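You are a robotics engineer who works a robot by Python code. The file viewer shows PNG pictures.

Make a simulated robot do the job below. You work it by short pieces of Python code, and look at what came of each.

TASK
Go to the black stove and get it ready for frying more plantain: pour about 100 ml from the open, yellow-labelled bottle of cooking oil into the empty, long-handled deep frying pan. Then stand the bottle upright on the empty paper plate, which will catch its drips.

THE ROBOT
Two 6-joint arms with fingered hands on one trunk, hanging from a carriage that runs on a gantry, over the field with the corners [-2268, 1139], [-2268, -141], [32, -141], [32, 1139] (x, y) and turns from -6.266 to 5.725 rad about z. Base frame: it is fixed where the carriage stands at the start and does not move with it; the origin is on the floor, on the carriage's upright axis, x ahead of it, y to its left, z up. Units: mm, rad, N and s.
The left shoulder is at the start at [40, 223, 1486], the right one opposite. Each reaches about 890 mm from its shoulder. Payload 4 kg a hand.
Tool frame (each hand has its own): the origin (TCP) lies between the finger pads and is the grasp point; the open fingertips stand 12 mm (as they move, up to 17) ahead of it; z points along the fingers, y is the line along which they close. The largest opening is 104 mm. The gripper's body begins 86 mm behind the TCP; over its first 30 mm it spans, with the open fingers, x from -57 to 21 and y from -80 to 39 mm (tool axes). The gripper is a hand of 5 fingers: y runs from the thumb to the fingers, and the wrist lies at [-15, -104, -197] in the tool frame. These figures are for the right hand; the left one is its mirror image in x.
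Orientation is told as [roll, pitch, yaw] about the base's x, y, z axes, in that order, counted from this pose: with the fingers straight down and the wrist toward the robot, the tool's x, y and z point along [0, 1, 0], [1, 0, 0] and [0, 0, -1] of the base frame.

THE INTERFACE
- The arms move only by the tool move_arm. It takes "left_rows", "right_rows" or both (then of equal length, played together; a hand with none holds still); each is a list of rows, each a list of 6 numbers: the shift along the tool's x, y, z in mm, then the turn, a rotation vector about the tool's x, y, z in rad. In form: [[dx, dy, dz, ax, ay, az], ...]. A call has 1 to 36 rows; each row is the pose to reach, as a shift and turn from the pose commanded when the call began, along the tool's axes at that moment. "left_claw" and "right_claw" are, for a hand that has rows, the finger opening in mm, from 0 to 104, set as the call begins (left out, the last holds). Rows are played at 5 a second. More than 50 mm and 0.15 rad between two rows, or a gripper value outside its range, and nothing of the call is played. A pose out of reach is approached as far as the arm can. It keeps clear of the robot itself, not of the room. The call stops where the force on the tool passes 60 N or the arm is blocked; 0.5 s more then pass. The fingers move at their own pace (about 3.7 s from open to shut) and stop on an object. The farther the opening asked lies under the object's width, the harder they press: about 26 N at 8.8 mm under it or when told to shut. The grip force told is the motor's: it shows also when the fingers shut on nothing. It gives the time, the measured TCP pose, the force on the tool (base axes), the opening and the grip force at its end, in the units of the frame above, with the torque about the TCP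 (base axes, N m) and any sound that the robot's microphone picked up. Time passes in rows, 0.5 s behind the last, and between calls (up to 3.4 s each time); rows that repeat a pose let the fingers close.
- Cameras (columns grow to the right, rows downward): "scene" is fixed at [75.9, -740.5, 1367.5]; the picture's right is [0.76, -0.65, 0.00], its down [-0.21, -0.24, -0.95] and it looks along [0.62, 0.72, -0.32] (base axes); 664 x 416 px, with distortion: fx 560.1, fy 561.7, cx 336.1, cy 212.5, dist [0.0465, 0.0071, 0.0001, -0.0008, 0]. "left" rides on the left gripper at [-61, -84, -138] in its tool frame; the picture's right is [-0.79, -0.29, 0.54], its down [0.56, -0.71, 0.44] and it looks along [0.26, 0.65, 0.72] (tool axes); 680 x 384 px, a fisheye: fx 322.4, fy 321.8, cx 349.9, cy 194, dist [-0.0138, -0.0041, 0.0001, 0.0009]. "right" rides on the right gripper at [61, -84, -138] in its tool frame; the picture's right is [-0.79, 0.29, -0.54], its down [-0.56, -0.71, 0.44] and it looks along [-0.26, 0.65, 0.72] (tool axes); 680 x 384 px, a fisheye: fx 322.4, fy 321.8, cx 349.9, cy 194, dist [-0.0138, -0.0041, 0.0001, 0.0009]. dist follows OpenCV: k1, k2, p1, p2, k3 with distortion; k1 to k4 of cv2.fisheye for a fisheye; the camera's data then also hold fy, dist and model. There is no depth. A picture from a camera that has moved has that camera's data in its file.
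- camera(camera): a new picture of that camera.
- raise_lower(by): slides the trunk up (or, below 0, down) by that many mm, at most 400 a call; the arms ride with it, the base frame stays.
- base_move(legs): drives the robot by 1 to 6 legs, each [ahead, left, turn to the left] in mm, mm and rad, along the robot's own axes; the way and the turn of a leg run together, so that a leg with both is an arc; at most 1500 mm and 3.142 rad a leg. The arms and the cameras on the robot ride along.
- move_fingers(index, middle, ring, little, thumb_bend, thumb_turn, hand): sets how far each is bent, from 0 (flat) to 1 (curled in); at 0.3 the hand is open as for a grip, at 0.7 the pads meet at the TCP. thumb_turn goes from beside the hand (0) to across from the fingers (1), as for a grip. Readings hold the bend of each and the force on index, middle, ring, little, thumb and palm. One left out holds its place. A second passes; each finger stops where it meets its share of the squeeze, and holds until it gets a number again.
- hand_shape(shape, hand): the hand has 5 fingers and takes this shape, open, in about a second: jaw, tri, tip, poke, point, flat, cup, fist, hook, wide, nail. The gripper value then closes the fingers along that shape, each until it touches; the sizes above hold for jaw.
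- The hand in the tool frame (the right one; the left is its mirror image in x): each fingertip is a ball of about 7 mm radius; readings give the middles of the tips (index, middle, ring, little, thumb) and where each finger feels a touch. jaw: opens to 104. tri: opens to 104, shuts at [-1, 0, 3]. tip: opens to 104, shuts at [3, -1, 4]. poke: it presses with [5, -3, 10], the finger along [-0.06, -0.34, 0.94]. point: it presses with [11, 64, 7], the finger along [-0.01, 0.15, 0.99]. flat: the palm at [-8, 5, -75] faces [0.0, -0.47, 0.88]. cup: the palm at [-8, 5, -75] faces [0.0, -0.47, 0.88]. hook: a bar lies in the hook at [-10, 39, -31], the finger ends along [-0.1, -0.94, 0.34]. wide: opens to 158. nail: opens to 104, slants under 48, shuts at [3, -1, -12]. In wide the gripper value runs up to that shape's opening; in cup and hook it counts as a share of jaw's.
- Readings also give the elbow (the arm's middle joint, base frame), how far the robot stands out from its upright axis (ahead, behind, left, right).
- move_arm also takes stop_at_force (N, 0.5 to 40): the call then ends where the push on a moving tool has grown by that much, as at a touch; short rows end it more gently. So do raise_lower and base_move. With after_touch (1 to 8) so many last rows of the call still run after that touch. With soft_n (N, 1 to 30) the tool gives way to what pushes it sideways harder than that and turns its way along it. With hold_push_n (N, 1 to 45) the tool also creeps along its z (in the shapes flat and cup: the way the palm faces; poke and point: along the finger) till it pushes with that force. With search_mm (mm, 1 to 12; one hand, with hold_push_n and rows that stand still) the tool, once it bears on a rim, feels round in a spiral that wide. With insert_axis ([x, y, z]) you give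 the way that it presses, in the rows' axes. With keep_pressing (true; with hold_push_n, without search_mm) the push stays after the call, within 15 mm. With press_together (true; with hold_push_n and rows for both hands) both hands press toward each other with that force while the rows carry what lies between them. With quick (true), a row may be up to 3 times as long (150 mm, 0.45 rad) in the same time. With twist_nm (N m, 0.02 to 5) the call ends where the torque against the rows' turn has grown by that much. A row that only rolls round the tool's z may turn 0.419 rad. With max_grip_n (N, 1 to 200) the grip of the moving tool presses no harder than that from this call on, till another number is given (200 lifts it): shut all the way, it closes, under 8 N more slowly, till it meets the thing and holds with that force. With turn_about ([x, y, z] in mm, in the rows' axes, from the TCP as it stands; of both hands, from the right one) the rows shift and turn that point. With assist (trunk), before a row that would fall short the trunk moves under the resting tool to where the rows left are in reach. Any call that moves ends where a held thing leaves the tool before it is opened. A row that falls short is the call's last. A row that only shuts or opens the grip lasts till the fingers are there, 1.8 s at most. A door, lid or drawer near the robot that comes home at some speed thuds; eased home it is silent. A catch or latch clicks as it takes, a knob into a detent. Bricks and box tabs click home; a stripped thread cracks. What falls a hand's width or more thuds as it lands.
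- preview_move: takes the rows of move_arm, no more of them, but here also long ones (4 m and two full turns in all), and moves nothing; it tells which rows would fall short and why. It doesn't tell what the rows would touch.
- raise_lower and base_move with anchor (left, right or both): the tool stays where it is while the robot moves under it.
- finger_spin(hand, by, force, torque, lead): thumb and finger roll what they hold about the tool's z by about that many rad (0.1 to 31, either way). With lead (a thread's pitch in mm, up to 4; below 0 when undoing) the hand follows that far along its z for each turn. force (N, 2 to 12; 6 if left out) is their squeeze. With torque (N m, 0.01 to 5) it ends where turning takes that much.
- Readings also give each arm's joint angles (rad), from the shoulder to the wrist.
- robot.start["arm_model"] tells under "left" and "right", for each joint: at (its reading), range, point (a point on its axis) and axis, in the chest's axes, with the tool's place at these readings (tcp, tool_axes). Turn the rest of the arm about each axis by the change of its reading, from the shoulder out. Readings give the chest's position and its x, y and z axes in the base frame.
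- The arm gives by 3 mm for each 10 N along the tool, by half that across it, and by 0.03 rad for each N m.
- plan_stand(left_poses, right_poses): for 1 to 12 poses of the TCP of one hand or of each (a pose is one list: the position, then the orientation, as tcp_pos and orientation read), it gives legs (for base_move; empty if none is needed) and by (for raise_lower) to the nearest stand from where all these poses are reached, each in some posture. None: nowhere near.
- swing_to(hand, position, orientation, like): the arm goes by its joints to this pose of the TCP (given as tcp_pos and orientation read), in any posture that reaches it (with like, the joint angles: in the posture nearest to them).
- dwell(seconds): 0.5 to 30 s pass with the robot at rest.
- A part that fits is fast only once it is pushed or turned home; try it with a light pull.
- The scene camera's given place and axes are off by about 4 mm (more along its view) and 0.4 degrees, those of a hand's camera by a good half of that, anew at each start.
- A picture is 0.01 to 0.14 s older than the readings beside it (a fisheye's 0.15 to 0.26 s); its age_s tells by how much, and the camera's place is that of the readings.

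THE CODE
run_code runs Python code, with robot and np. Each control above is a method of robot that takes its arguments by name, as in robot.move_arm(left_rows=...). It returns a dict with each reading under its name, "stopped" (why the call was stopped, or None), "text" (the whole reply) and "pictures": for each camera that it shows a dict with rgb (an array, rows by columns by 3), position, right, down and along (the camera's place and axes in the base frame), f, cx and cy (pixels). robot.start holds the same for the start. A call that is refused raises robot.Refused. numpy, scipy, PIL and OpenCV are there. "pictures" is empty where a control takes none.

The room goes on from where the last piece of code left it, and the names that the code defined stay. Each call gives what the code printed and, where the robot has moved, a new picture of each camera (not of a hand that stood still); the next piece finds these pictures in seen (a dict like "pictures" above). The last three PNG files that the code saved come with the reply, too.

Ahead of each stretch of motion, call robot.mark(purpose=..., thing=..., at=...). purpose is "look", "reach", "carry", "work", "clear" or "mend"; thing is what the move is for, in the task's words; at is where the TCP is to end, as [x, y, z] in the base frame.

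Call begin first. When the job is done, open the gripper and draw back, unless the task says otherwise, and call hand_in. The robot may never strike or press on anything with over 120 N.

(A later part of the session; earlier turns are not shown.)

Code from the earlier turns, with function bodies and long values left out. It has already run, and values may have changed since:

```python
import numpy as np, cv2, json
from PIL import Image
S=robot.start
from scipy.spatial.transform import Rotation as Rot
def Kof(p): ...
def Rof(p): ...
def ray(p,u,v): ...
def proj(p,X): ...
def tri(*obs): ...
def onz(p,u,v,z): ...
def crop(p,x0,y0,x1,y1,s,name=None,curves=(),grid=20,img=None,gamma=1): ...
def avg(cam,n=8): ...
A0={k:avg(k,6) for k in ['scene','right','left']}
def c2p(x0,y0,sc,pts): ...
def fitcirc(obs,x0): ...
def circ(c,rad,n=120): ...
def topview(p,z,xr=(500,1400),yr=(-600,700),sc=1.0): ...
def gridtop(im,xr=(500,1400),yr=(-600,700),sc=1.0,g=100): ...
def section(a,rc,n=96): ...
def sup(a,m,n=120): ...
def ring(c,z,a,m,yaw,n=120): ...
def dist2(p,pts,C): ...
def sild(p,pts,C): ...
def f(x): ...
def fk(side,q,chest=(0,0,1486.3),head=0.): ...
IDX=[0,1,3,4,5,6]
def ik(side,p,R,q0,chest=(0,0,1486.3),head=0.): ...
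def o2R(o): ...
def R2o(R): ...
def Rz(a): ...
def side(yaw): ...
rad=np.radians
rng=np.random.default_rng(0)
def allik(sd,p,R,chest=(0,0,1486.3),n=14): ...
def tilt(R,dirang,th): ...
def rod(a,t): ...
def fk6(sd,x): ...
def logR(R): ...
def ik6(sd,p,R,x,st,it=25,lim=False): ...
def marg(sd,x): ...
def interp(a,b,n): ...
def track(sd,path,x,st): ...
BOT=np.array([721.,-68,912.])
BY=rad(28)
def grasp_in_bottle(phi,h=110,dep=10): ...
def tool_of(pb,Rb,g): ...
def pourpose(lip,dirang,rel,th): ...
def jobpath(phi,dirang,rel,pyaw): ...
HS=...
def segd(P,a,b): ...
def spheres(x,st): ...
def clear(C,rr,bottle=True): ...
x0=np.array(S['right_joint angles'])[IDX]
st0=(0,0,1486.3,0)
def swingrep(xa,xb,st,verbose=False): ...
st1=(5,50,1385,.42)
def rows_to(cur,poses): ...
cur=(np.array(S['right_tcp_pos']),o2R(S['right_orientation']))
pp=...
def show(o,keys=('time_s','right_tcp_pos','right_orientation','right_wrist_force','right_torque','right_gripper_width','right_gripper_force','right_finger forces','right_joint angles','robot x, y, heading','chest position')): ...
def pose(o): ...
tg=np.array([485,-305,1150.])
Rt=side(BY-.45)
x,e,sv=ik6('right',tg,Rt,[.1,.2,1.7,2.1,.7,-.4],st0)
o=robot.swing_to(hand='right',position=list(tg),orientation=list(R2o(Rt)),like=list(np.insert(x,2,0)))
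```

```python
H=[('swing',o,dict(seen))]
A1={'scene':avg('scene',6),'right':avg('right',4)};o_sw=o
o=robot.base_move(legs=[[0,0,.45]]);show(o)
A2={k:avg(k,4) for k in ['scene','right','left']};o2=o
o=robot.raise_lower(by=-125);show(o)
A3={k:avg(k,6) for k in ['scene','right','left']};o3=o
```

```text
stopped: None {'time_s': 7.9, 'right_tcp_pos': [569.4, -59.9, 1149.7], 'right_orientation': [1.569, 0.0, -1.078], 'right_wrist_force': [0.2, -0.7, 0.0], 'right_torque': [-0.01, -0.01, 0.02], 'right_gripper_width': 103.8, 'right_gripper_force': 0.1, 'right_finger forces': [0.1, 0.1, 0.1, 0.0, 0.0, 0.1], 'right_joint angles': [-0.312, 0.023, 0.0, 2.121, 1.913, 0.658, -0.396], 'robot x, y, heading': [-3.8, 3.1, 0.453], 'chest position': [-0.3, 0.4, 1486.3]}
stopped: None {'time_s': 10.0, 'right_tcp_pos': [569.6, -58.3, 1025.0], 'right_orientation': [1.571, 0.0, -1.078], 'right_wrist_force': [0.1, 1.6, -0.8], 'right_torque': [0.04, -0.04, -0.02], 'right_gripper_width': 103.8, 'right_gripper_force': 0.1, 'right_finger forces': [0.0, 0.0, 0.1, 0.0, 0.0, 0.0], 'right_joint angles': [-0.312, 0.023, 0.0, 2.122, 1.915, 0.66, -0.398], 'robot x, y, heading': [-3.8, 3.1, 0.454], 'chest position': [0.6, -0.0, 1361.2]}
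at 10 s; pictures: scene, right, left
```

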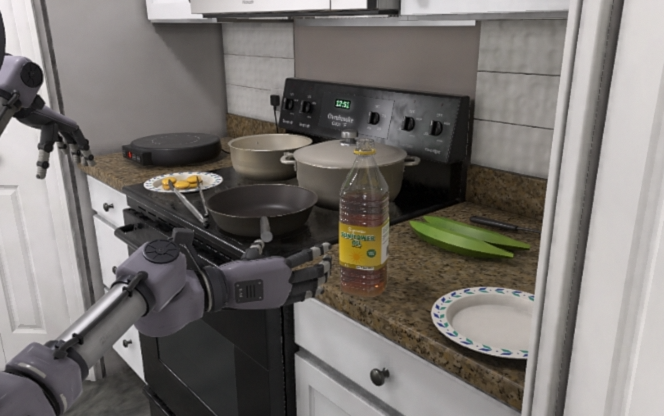

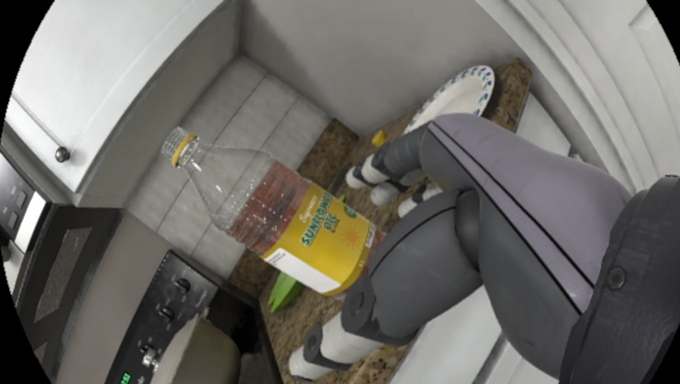

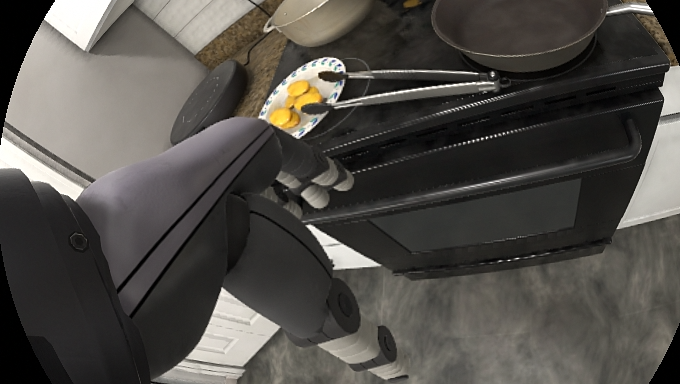

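```python
def planeview(p,c,ex,ez,xr=(-70,70),zr=(-10,290),sc=4,g=10,name=None,curves=(),gamma=1):
    xs=np.arange(xr[0],xr[1],1/sc);zs=np.arange(zr[1],zr[0],-1/sc);Xg,Zg=np.meshgrid(xs,zs)
    P=np.array(c)+Xg.ravel()[:,None]*ex+Zg.ravel()[:,None]*ez
    uv=proj(p,P).reshape(*Xg.shape,2).astype(np.float32);im=cv2.remap(p['rgb'],uv[...,0],uv[...,1],cv2.INTER_CUBIC)
    if gamma!=1: im=(255*(im/255.)**gamma).astype(np.uint8)
    if g:
        for x in range(-(-xr[0]//g)*g,xr[1],g):
            u=int((x-xr[0])*sc);cv2.line(im,(u,0),(u,8),(255,0,0),1)
            if x%(2*g)==0: cv2.putText(im,str(x),(u-10,20),0,.4,(255,0,0),1)
        for z in range(-(-zr[0]//g)*g,zr[1],g):
            v=int((zr[1]-z)*sc);cv2.line(im,(0,v),(8,v),(255,0,0),1);cv2.circle(im,(int(-xr[0]*sc),v),1,(255,0,0),-1)
            if z%(2*g)==0: cv2.putText(im,str(z),(10,v+4),0,.4,(255,0,0),1)
    n=np.cross(ex,ez);o_=np.array(p['position'])
    for C,col in curves:
        d=np.atleast_2d(C)-o_;Q=o_+d*(((np.array(c)-o_)@n)/(d@n))[:,None]-c
        for a,b in zip(Q@ex,Q@ez): cv2.circle(im,(int(round((a-xr[0])*sc)),int(round((zr[1]-b)*sc))),1,col,-1)
    if name: Image.fromarray(im).save(name)
    return im
def axview(p,c,ez=np.array([0,0,1.]),**k):
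    d=np.array(c)-p['position'];ex=np.cross(d,ez);ex/=np.linalg.norm(ex);return planeview(p,c,ex,ez,**k)
Image.fromarray(np.hstack([axview(p,BOT) for p in (A3['right'],A2['right'],A3['scene'])])).save('a.png')
Image.fromarray(np.hstack([axview(p,BOT) for p in (A0['right'],A0['left'])])).save('b.png')
```

```text
at 10 s; pictures: a.png, b.png
```

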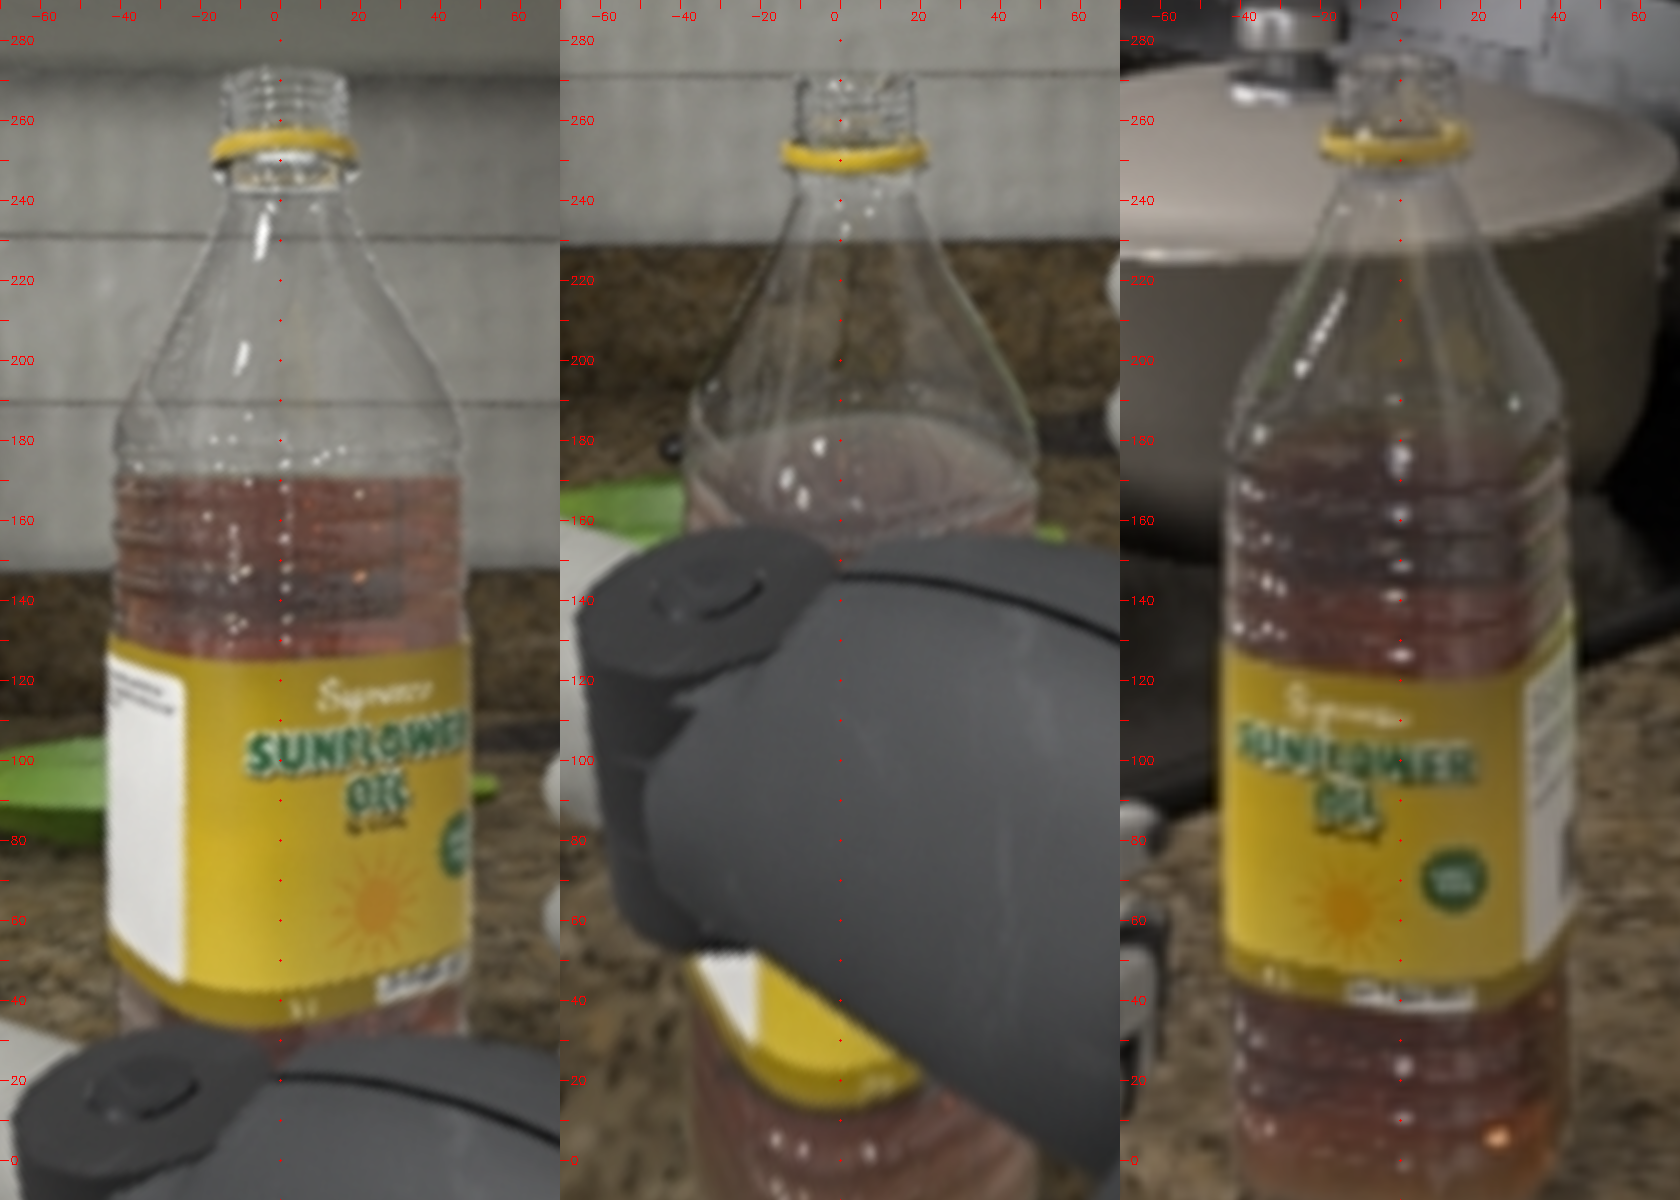

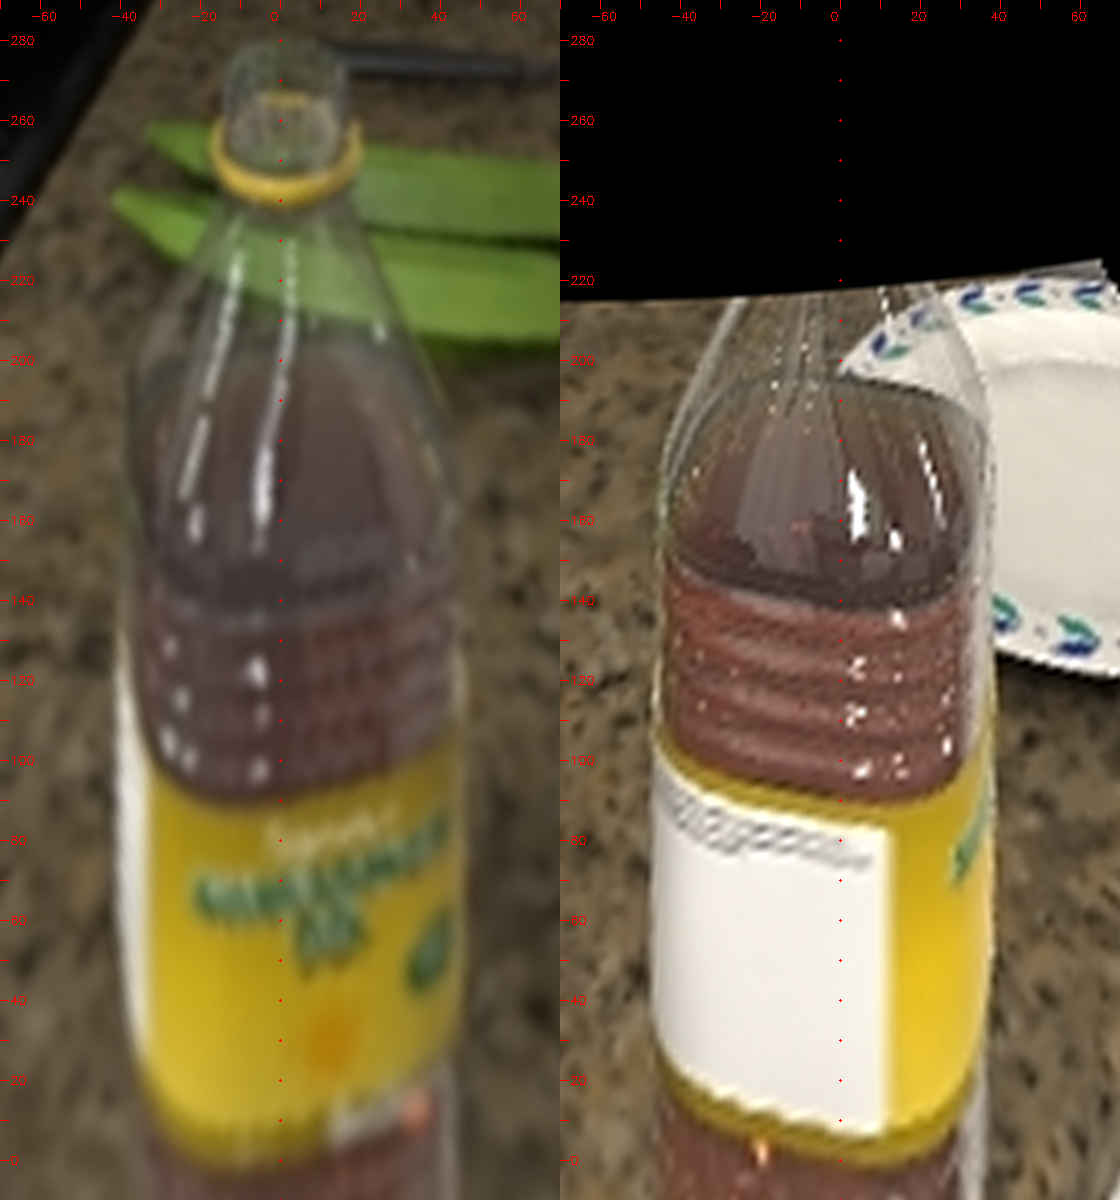

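```python
BOT=np.array([723.5,-70,912.]);RG=side(BY);zg=RG[:,2]
GZ=1020.
def ease(t): return t*t*(3-2*t)
def bez(P,t):
    P=[np.array(p,float) for p in P]
    while len(P)>1: P=[a+(b-a)*t for a,b in zip(P,P[1:])]
    return P[0]
cur=pose(o);C=np.array([BOT[0],BOT[1],GZ]);pre=C-zg*62
n=9;Rs=interp(cur,(pre,RG),n)
path=[(bez([cur[0],C-zg*125,pre],ease(t)),Rs[i][1]) for i,t in enumerate(np.linspace(0,1,n+1)[1:])]
ST=(0,0,1361.2,.454)
print([clear(HS[:,:3]@R.T+p,HS[:,3])['bottle'] for p,R in path])
robot.mark(purpose='reach',thing='yellow-labelled bottle of cooking oil',at=list(C+zg*10))
o=robot.move_arm(right_rows=rows_to(cur,path),right_claw=104);show(o)
A4={k:avg(k,6) for k in ['scene','right']};o4=o
Image.fromarray(np.hstack([axview(p,BOT) for p in (A4['right'],A3['right'],A4['scene'])])).save('a.png')
```

```text
[70, 67, 64, 60, 54, 47, 38, 29, 25]
stopped: None {'time_s': 12.2, 'right_tcp_pos': [669.7, -100.3, 1019.4], 'right_orientation': [1.571, 0.0, -1.078], 'right_wrist_force': [-0.4, 0.7, -0.3], 'right_torque': [0.02, 0.0, 0.03], 'right_gripper_width': 103.8, 'right_gripper_force': 0.1, 'right_finger forces': [0.1, 0.0, 0.0, 0.0, 0.1, 0.0], 'right_joint angles': [-0.101, 0.295, 0.0, 1.89, 2.107, 0.726, -0.311], 'robot x, y, heading': [-3.8, 3.1, 0.454], 'chest position': [0.6, -0.0, 1361.2]}
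at 12 s; pictures: scene, right, a.png
```

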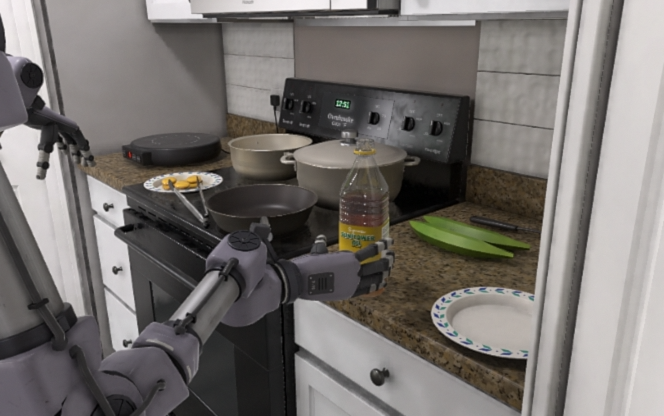

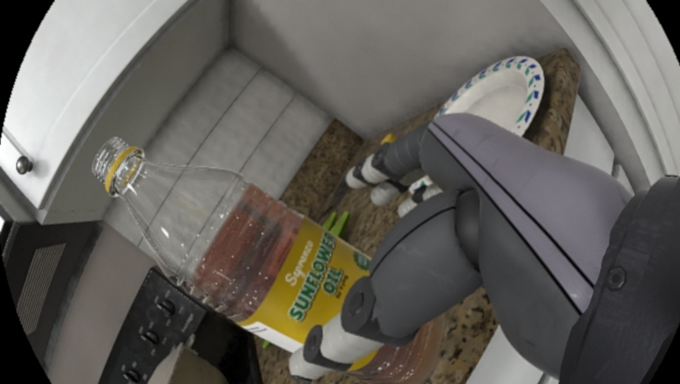

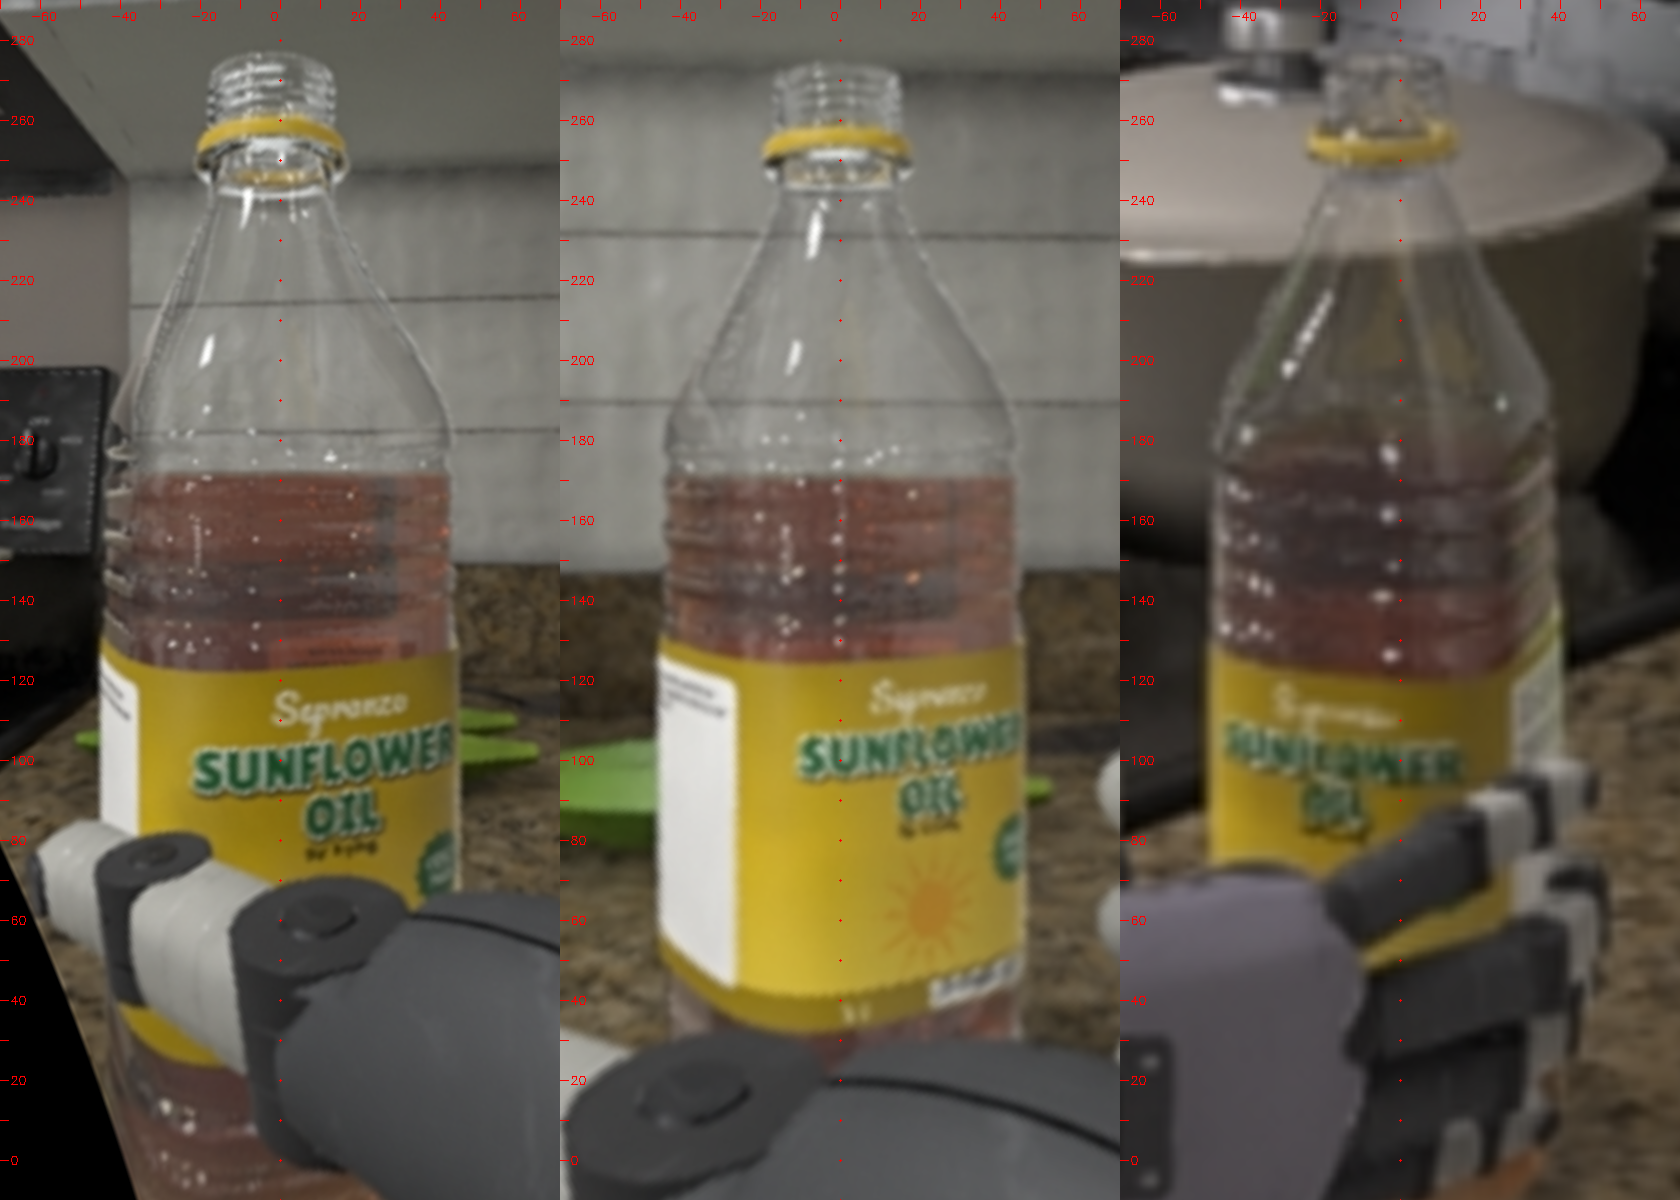

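```python
BOT=np.array([722.5,-69.3,912.]);C=np.array([BOT[0],BOT[1],GZ])
cur=pose(o)
o=robot.move_arm(right_rows=rows_to(cur,interp(cur,(C+zg*9,RG),8)),stop_at_force=3);show(o)
if o['stopped'] is None and max(o['right_finger forces'])<1:
    o=robot.move_arm(right_rows=[[0]*6]*5,right_claw=60,max_grip_n=24);print(o['text'])
A5={k:avg(k,6) for k in ['scene','right']};o5=o
Image.fromarray(np.hstack([axview(p,BOT) for p in (A5['right'],A5['scene'])])).save('a.png')
```

```text
stopped: None {'time_s': 15.5, 'right_tcp_pos': [729.5, -65.2, 1019.7], 'right_orientation': [1.568, -0.003, -1.087], 'right_wrist_force': [0.3, 0.5, -0.5], 'right_torque': [0.01, 0.03, -0.01], 'right_gripper_width': 103.8, 'right_gripper_force': 0.0, 'right_finger forces': [0.0, 0.0, 0.1, 0.1, 0.1, 0.0], 'right_joint angles': [0.106, 0.222, 0.0, 1.67, 2.061, 0.667, -0.335], 'robot x, y, heading': [-3.8, 3.1, 0.454], 'chest position': [0.4, -0.1, 1361.2]}
time_s: 17.5
left_tcp_pos: [405.2, 496.3, 1082.6]
left_orientation: [-0.002, 0.002, 0.456]
left_wrist_force: [-0.6, -0.7, 0.4]
left_mean force: [0.04, 0.13, 0.03]
left_torque: [0.01, -0.01, -0.01]
left_gripper_width: 103.7
left_gripper_force: 0.0
left_shape: jaw
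left_bend: [0.3, 0.3, 0.3, 0.3, 0.3, 0.98]
left_finger forces: [0.0, 0.1, 0.0, 0.0, 0.0, 0.0]
left_fingertips: [[-11.3, 57.9, 3.2], [9.8, 59.2, 4.2], [31.5, 58.7, 0.2], [55.0, 55.3, -18.3], [0.8, -59.1, 1.9]]
left_joint angles: [0.534, -0.01, 0.0, 1.834, -0.01, -1.723, -0.002]
left_elbow: [120.6, 304.3, 1080.9]
right_tcp_pos: [729.6, -65.1, 1019.9]
right_orientation: [1.568, -0.007, -1.084]
right_wrist_force: [-0.7, 0.6, 0.3]
right_mean force: [0.0, 0.17, 0.6]
right_torque: [-0.15, -0.01, -0.05]
right_gripper_width: 76.0
right_gripper_force: 23.8
right_shape: jaw
right_bend: [0.41, 0.43, 0.43, 0.42, 0.43, 0.99]
right_finger forces: [7.2, 7.3, 1.8, 5.7, 22.6, 0.1]
right_fingertips: [[9.4, 43.6, 6.3], [-10.4, 42.2, 3.7], [-30.7, 41.5, 0.5], [-51.8, 43.9, -13.3], [1.3, -43.1, 2.9]]
right_touch: [[10.1, 37.0, -19.7], [-10.5, 37.6, 4.5], [-29.1, 37.3, 0.1], [-52.3, 34.4, -29.7], [1.2, -38.1, -0.6]]
right_joint angles: [0.106, 0.22, 0.0, 1.672, 2.059, 0.667, -0.339]
right_elbow: [225.6, -222.1, 1028.9]
right joints allow a turn about the tool's z of: [0.698, -4.887]
trunk travel left (down, up): [-534.0, 266.0]
robot x, y, heading: [-3.8, 3.1, 0.454]
stands out: [659.0, 94.0, 330.0, 452.0]
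chest position: [0.6, -0.0, 1361.2]
chest axes: [[0.8976, 0.4408, 0.0001], [-0.4408, 0.8976, 0.0001], [0.0, -0.0001, 1.0]]
at 17 s; pictures: scene, right, a.png
```

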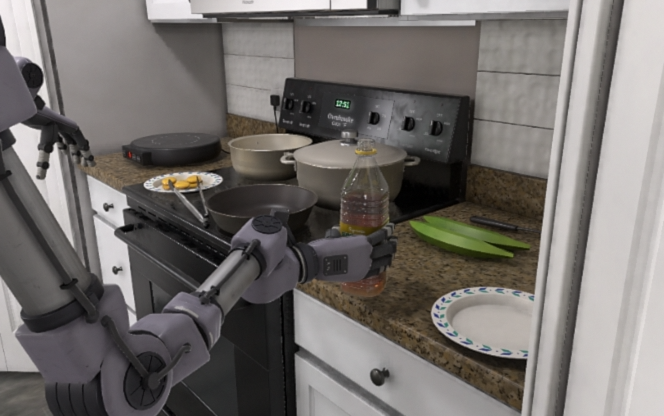

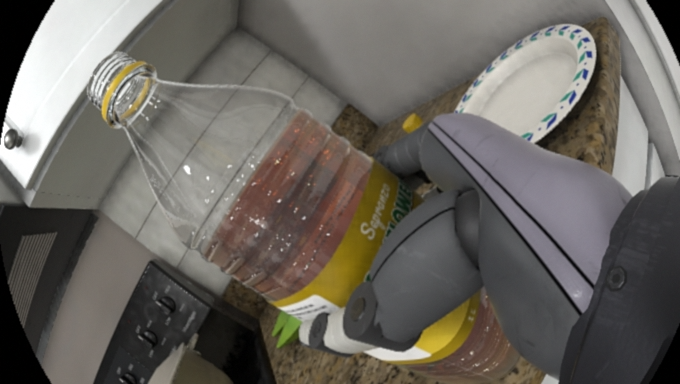

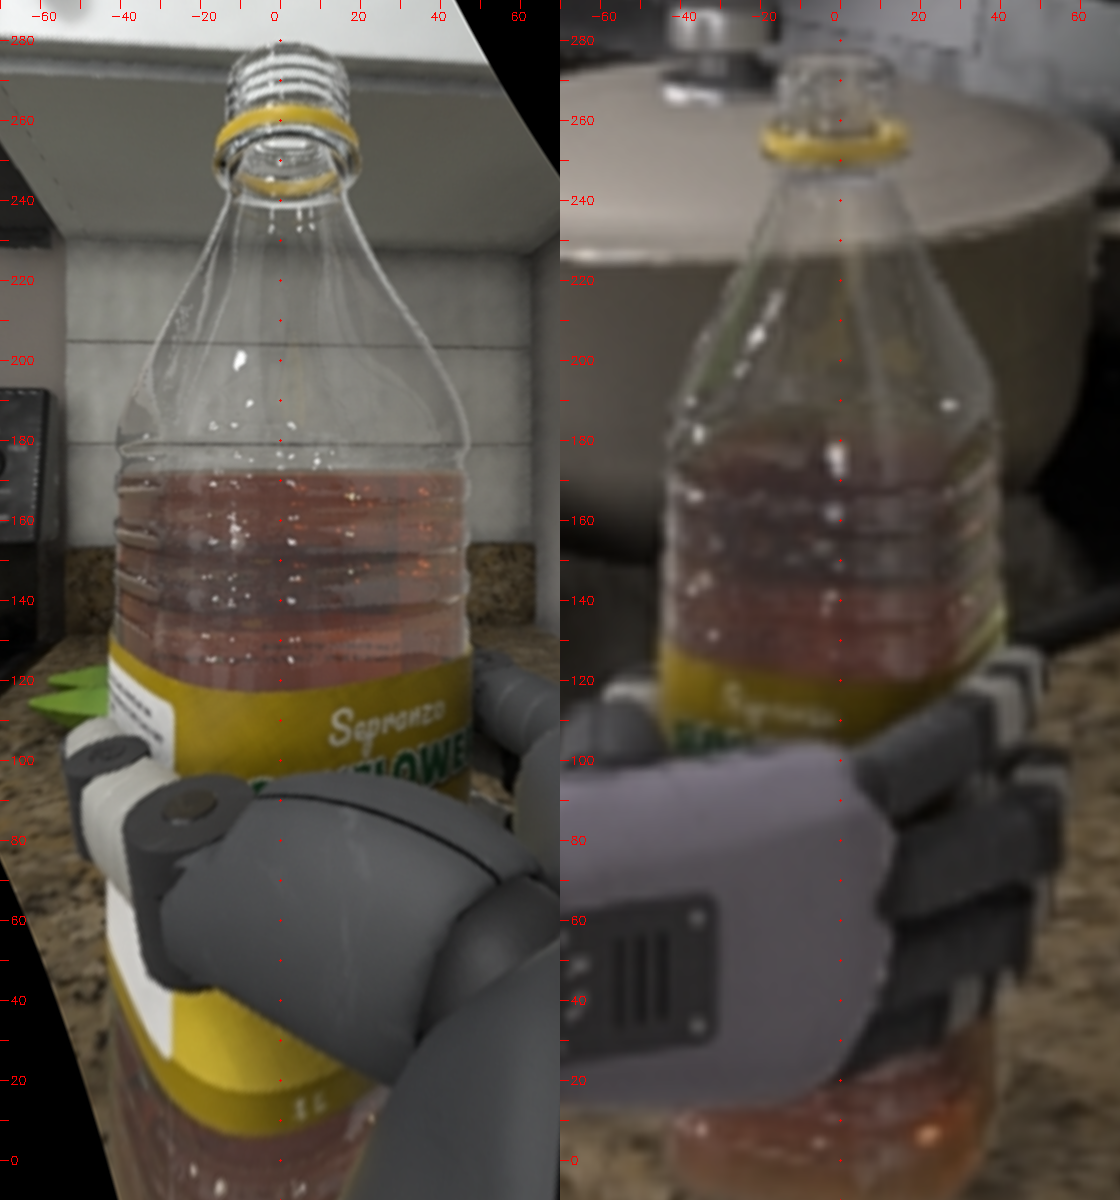

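```python
cur=pose(o);grasp_pose=cur
robot.mark(purpose='carry',thing='yellow-labelled bottle of cooking oil',at=[770,165,1050])
lift=(cur[0]+[4,8,75],cur[1])
path=[(cur[0]+(lift[0]-cur[0])*ease(t),cur[1]) for t in np.linspace(0,1,8)[1:]]
o=robot.move_arm(right_rows=rows_to(cur,path));show(o)
o=robot.dwell(seconds=3);print(o['text'])
A6={k:avg(k,6) for k in ['scene','right']};o6=o
Bc=BOT+pose(o)[0]-grasp_pose[0]
Image.fromarray(np.hstack([axview(p,Bc) for p in (A6['right'],A6['scene'])])).save('a.png')
PZ=[2,8,180,190,200,210,220,230,240,245,270];PR=np.array([34,40,40,38,34,28.5,23,18,14.3,13.5,13.5])
def voxels(m=2,scale=1.,inset=1.):
    g=np.arange(-46,46.1,1.);X,Y,Z=np.meshgrid(g,g,np.arange(2.5,270,1.),indexing='ij')
    mm=np.interp(Z,[180,235],[m,2]);rr=np.interp(Z,PZ,PR)*np.interp(Z,[180,235],[scale,1])-inset
    k=(abs(X)**mm+abs(Y)**mm)**(1/mm)<rr
    V=np.c_[X[k],Y[k],Z[k]];return V+rng.uniform(-.5,.5,V.shape)
VX={'round':voxels(),'square':voxels(2.8,1.01)}
def keep(V,th,rel=rad(45),rl=12.5):
    d=V[:,0]*np.cos(rel)+V[:,1]*np.sin(rel);h=(V[:,2]-270)*np.cos(th)-(d-rl)*np.sin(th);return (h<0).sum()/1000
for k,V in VX.items():
    v0=(V[:,2]<171.5).sum()/1000;print(k,len(V)/1000,v0,[(t,round(v0-keep(V,rad(t)))) for t in (60,65,70,72,74,75,76,77,78,79,80,81,82,84)])
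```

```text
stopped: None {'time_s': 20.0, 'right_tcp_pos': [734.3, -58.1, 1096.2], 'right_orientation': [1.569, 0.0, -1.085], 'right_wrist_force': [0.6, -0.5, -8.6], 'right_torque': [0.01, -0.1, 0.04], 'right_gripper_width': 76.0, 'right_gripper_force': 23.7, 'right_finger forces': [5.8, 6.6, 0.0, 12.3, 24.1, 0.0], 'right_joint angles': [0.147, 0.286, 0.0, 1.836, 2.314, 0.787, -0.583], 'robot x, y, heading': [-3.8, 3.1, 0.454], 'chest position': [-1.0, 0.9, 1361.4]}
time_s: 23.0
left_tcp_pos: [404.7, 497.2, 1083.0]
left_orientation: [-0.002, 0.002, 0.456]
left_wrist_force: [-0.1, 0.3, 0.0]
left_mean force: [0.1, -0.07, -0.15]
left_torque: [0.0, -0.02, 0.01]
left_gripper_width: 103.7
left_gripper_force: 0.2
left_shape: jaw
left_bend: [0.3, 0.3, 0.3, 0.3, 0.3, 0.98]
left_finger forces: [0.1, 0.1, 0.0, 0.0, 0.1, 0.0]
left_fingertips: [[-11.3, 57.9, 3.2], [9.8, 59.2, 4.2], [31.5, 58.7, 0.2], [55.0, 55.3, -18.3], [0.8, -59.1, 1.9]]
left_joint angles: [0.534, -0.01, 0.0, 1.834, -0.01, -1.723, -0.002]
left_elbow: [120.6, 304.3, 1080.9]
right_tcp_pos: [734.3, -58.1, 1096.2]
right_orientation: [1.569, 0.0, -1.085]
right_wrist_force: [-0.9, -0.8, -8.6]
right_mean force: [0.0, -0.08, -8.36]
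right_torque: [0.03, -0.05, 0.01]
right_gripper_width: 74.3
right_gripper_force: 24.1
right_shape: jaw
right_bend: [0.41, 0.43, 0.43, 0.4, 0.44, 0.99]
right_finger forces: [4.0, 7.9, 1.2, 9.2, 22.1, 0.0]
right_fingertips: [[9.4, 43.6, 6.3], [-10.1, 42.1, 4.6], [-30.2, 42.7, 0.2], [-52.8, 45.7, -13.7], [0.0, -42.5, 2.7]]
right_touch: [[10.0, 37.5, -17.0], [-9.6, 37.2, 3.7], [-29.3, 36.7, 0.4], [-50.9, 36.0, -28.9], [0.4, -38.7, 1.1]]
right_joint angles: [0.147, 0.286, 0.0, 1.838, 2.314, 0.787, -0.583]
right_elbow: [248.4, -233.8, 1038.9]
trunk travel left (down, up): [-534.0, 266.0]
robot x, y, heading: [-3.8, 3.1, 0.454]
stands out: [658.0, 94.0, 331.0, 447.0]
chest position: [-1.0, 0.9, 1361.4]
chest axes: [[0.8976, 0.4408, -0.0006], [-0.4408, 0.8976, 0.0003], [0.0007, -0.0001, 1.0]]
round 1010.304 803.589 [(60, -191), (65, -171), (70, -136), (72, -115), (74, -87), (75, -71), (76, -52), (77, -29), (78, -3), (79, 28), (80, 65), (81, 105), (82, 147), (84, 238)]
square 1140.792 915.214 [(60, -207), (65, -183), (70, -142), (72, -118), (74, -86), (75, -66), (76, -44), (77, -18), (78, 13), (79, 49), (80, 88), (81, 131), (82, 177), (84, 276)]
at 23 s; pictures: scene, right, a.png
```

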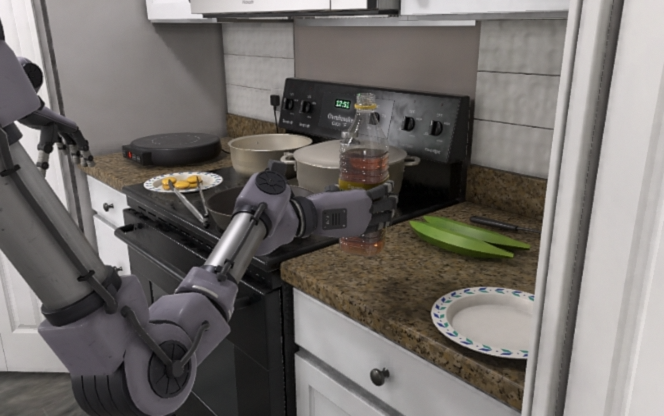

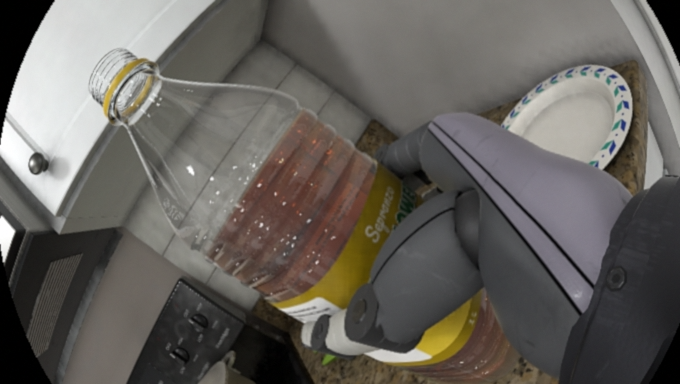

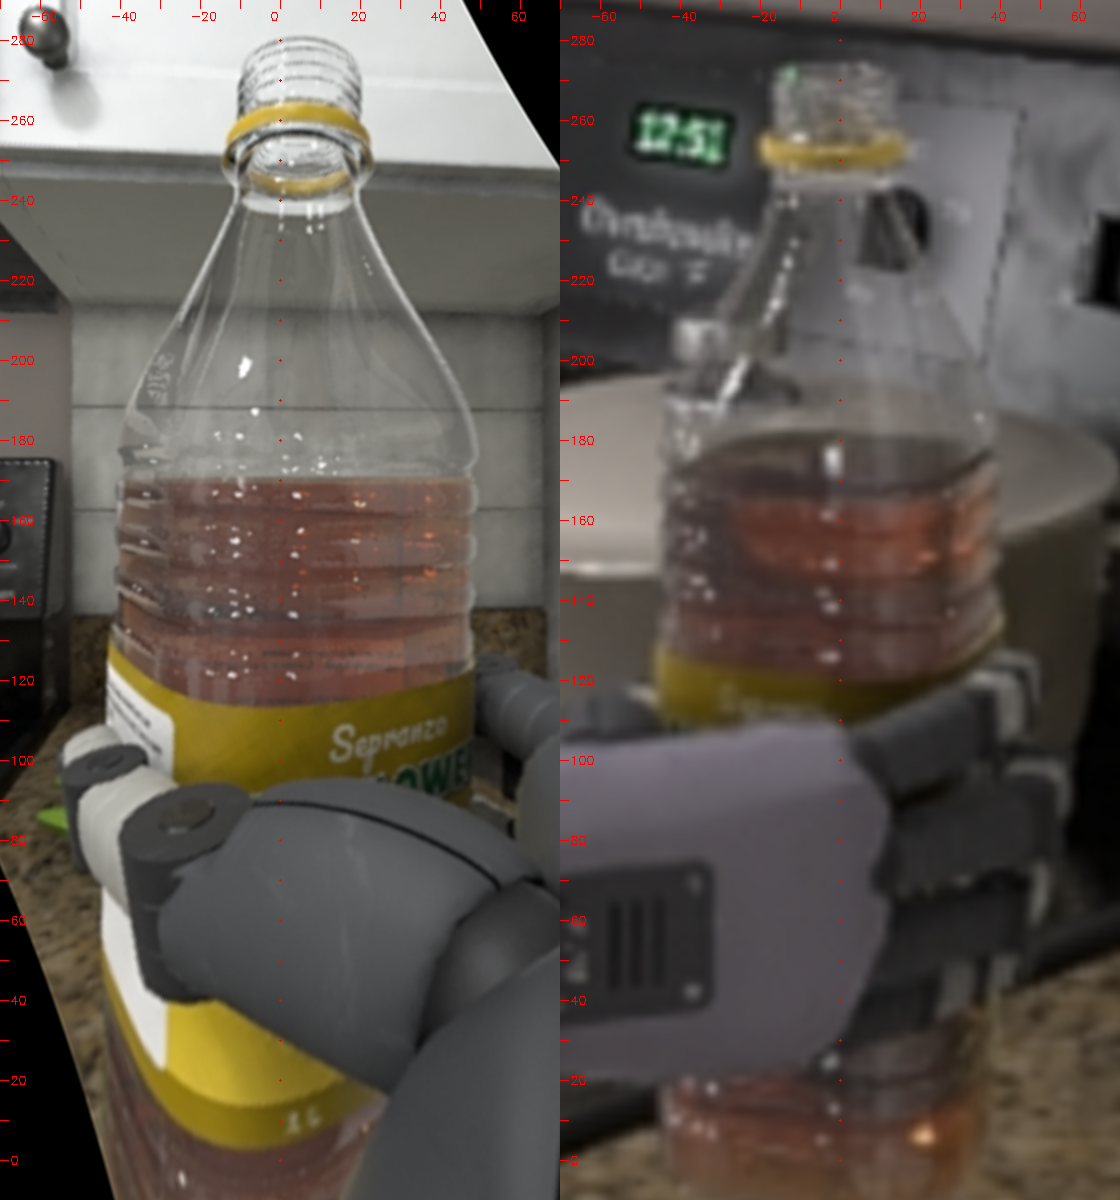

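```python
ref=A5['right']
# reference pose of the standing bottle as the right camera saw it
d=BOT-ref['position'];ex=np.cross(d,[0,0,1.]);ex/=np.linalg.norm(ex)
pref=BOT+ex*2.6;Rref=Rz(BY)
def surf(az,z,a=41.3,m=2.8):
    rr=a/(abs(np.cos(az))**m+abs(np.sin(az))**m)**(1/m);return np.stack([rr*np.cos(az),rr*np.sin(az),z+0*az],-1)
def samp(p,img,X):
    uv=proj(p,X.reshape(-1,3)).reshape(*X.shape[:-1],2).astype(np.float32);return cv2.remap(img,uv[...,0],uv[...,1],cv2.INTER_CUBIC)
def unwrap(p,pb,Rb):
    az,z=np.meshgrid(rad(np.arange(60,230,.25)),np.arange(185,40,-.2));return samp(p,p['rgb'],surf(az,z)@Rb.T+pb)
def inhand(o,pb,Rb): p,R=pose(o);return R.T@(pb-p),R.T@Rb
def inworld(o,g): p,R=pose(o);return p+R@g[0],R@g[1]
g5=inhand(o5,pref,Rref);print(g5)
im=np.hstack([unwrap(ref,pref,Rref),unwrap(A6['right'],*inworld(o6,g5))])
for a in range(60,230,10): cv2.putText(im,str(a),((a-60)*4-10,12),0,.4,(255,0,0),1)
for z in range(50,185,10): cv2.putText(im,str(z),(0,(185-z)*5+4),0,.4,(255,0,0),1)
Image.fromarray(im).save('a.png')
def yel(p):
    a=p['rgb'].astype(np.float32);return np.clip((np.minimum(a[...,0],a[...,1]*1.15)-a[...,2])/(a.max(2)+15),0,1).astype(np.float32)
Image.fromarray((np.vstack([yel(ref),yel(A6['right'])])*255).astype(np.uint8)).resize((1020,1152)).save('b.png')
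```

```text
(array([-107.94,    1.82,   -9.35]), array([[ 0.  ,  0.01,  1.  ],
       [-0.  , -1.  ,  0.01],
       [ 1.  , -0.  , -0.  ]]))
at 23 s; pictures: a.png, b.png
```

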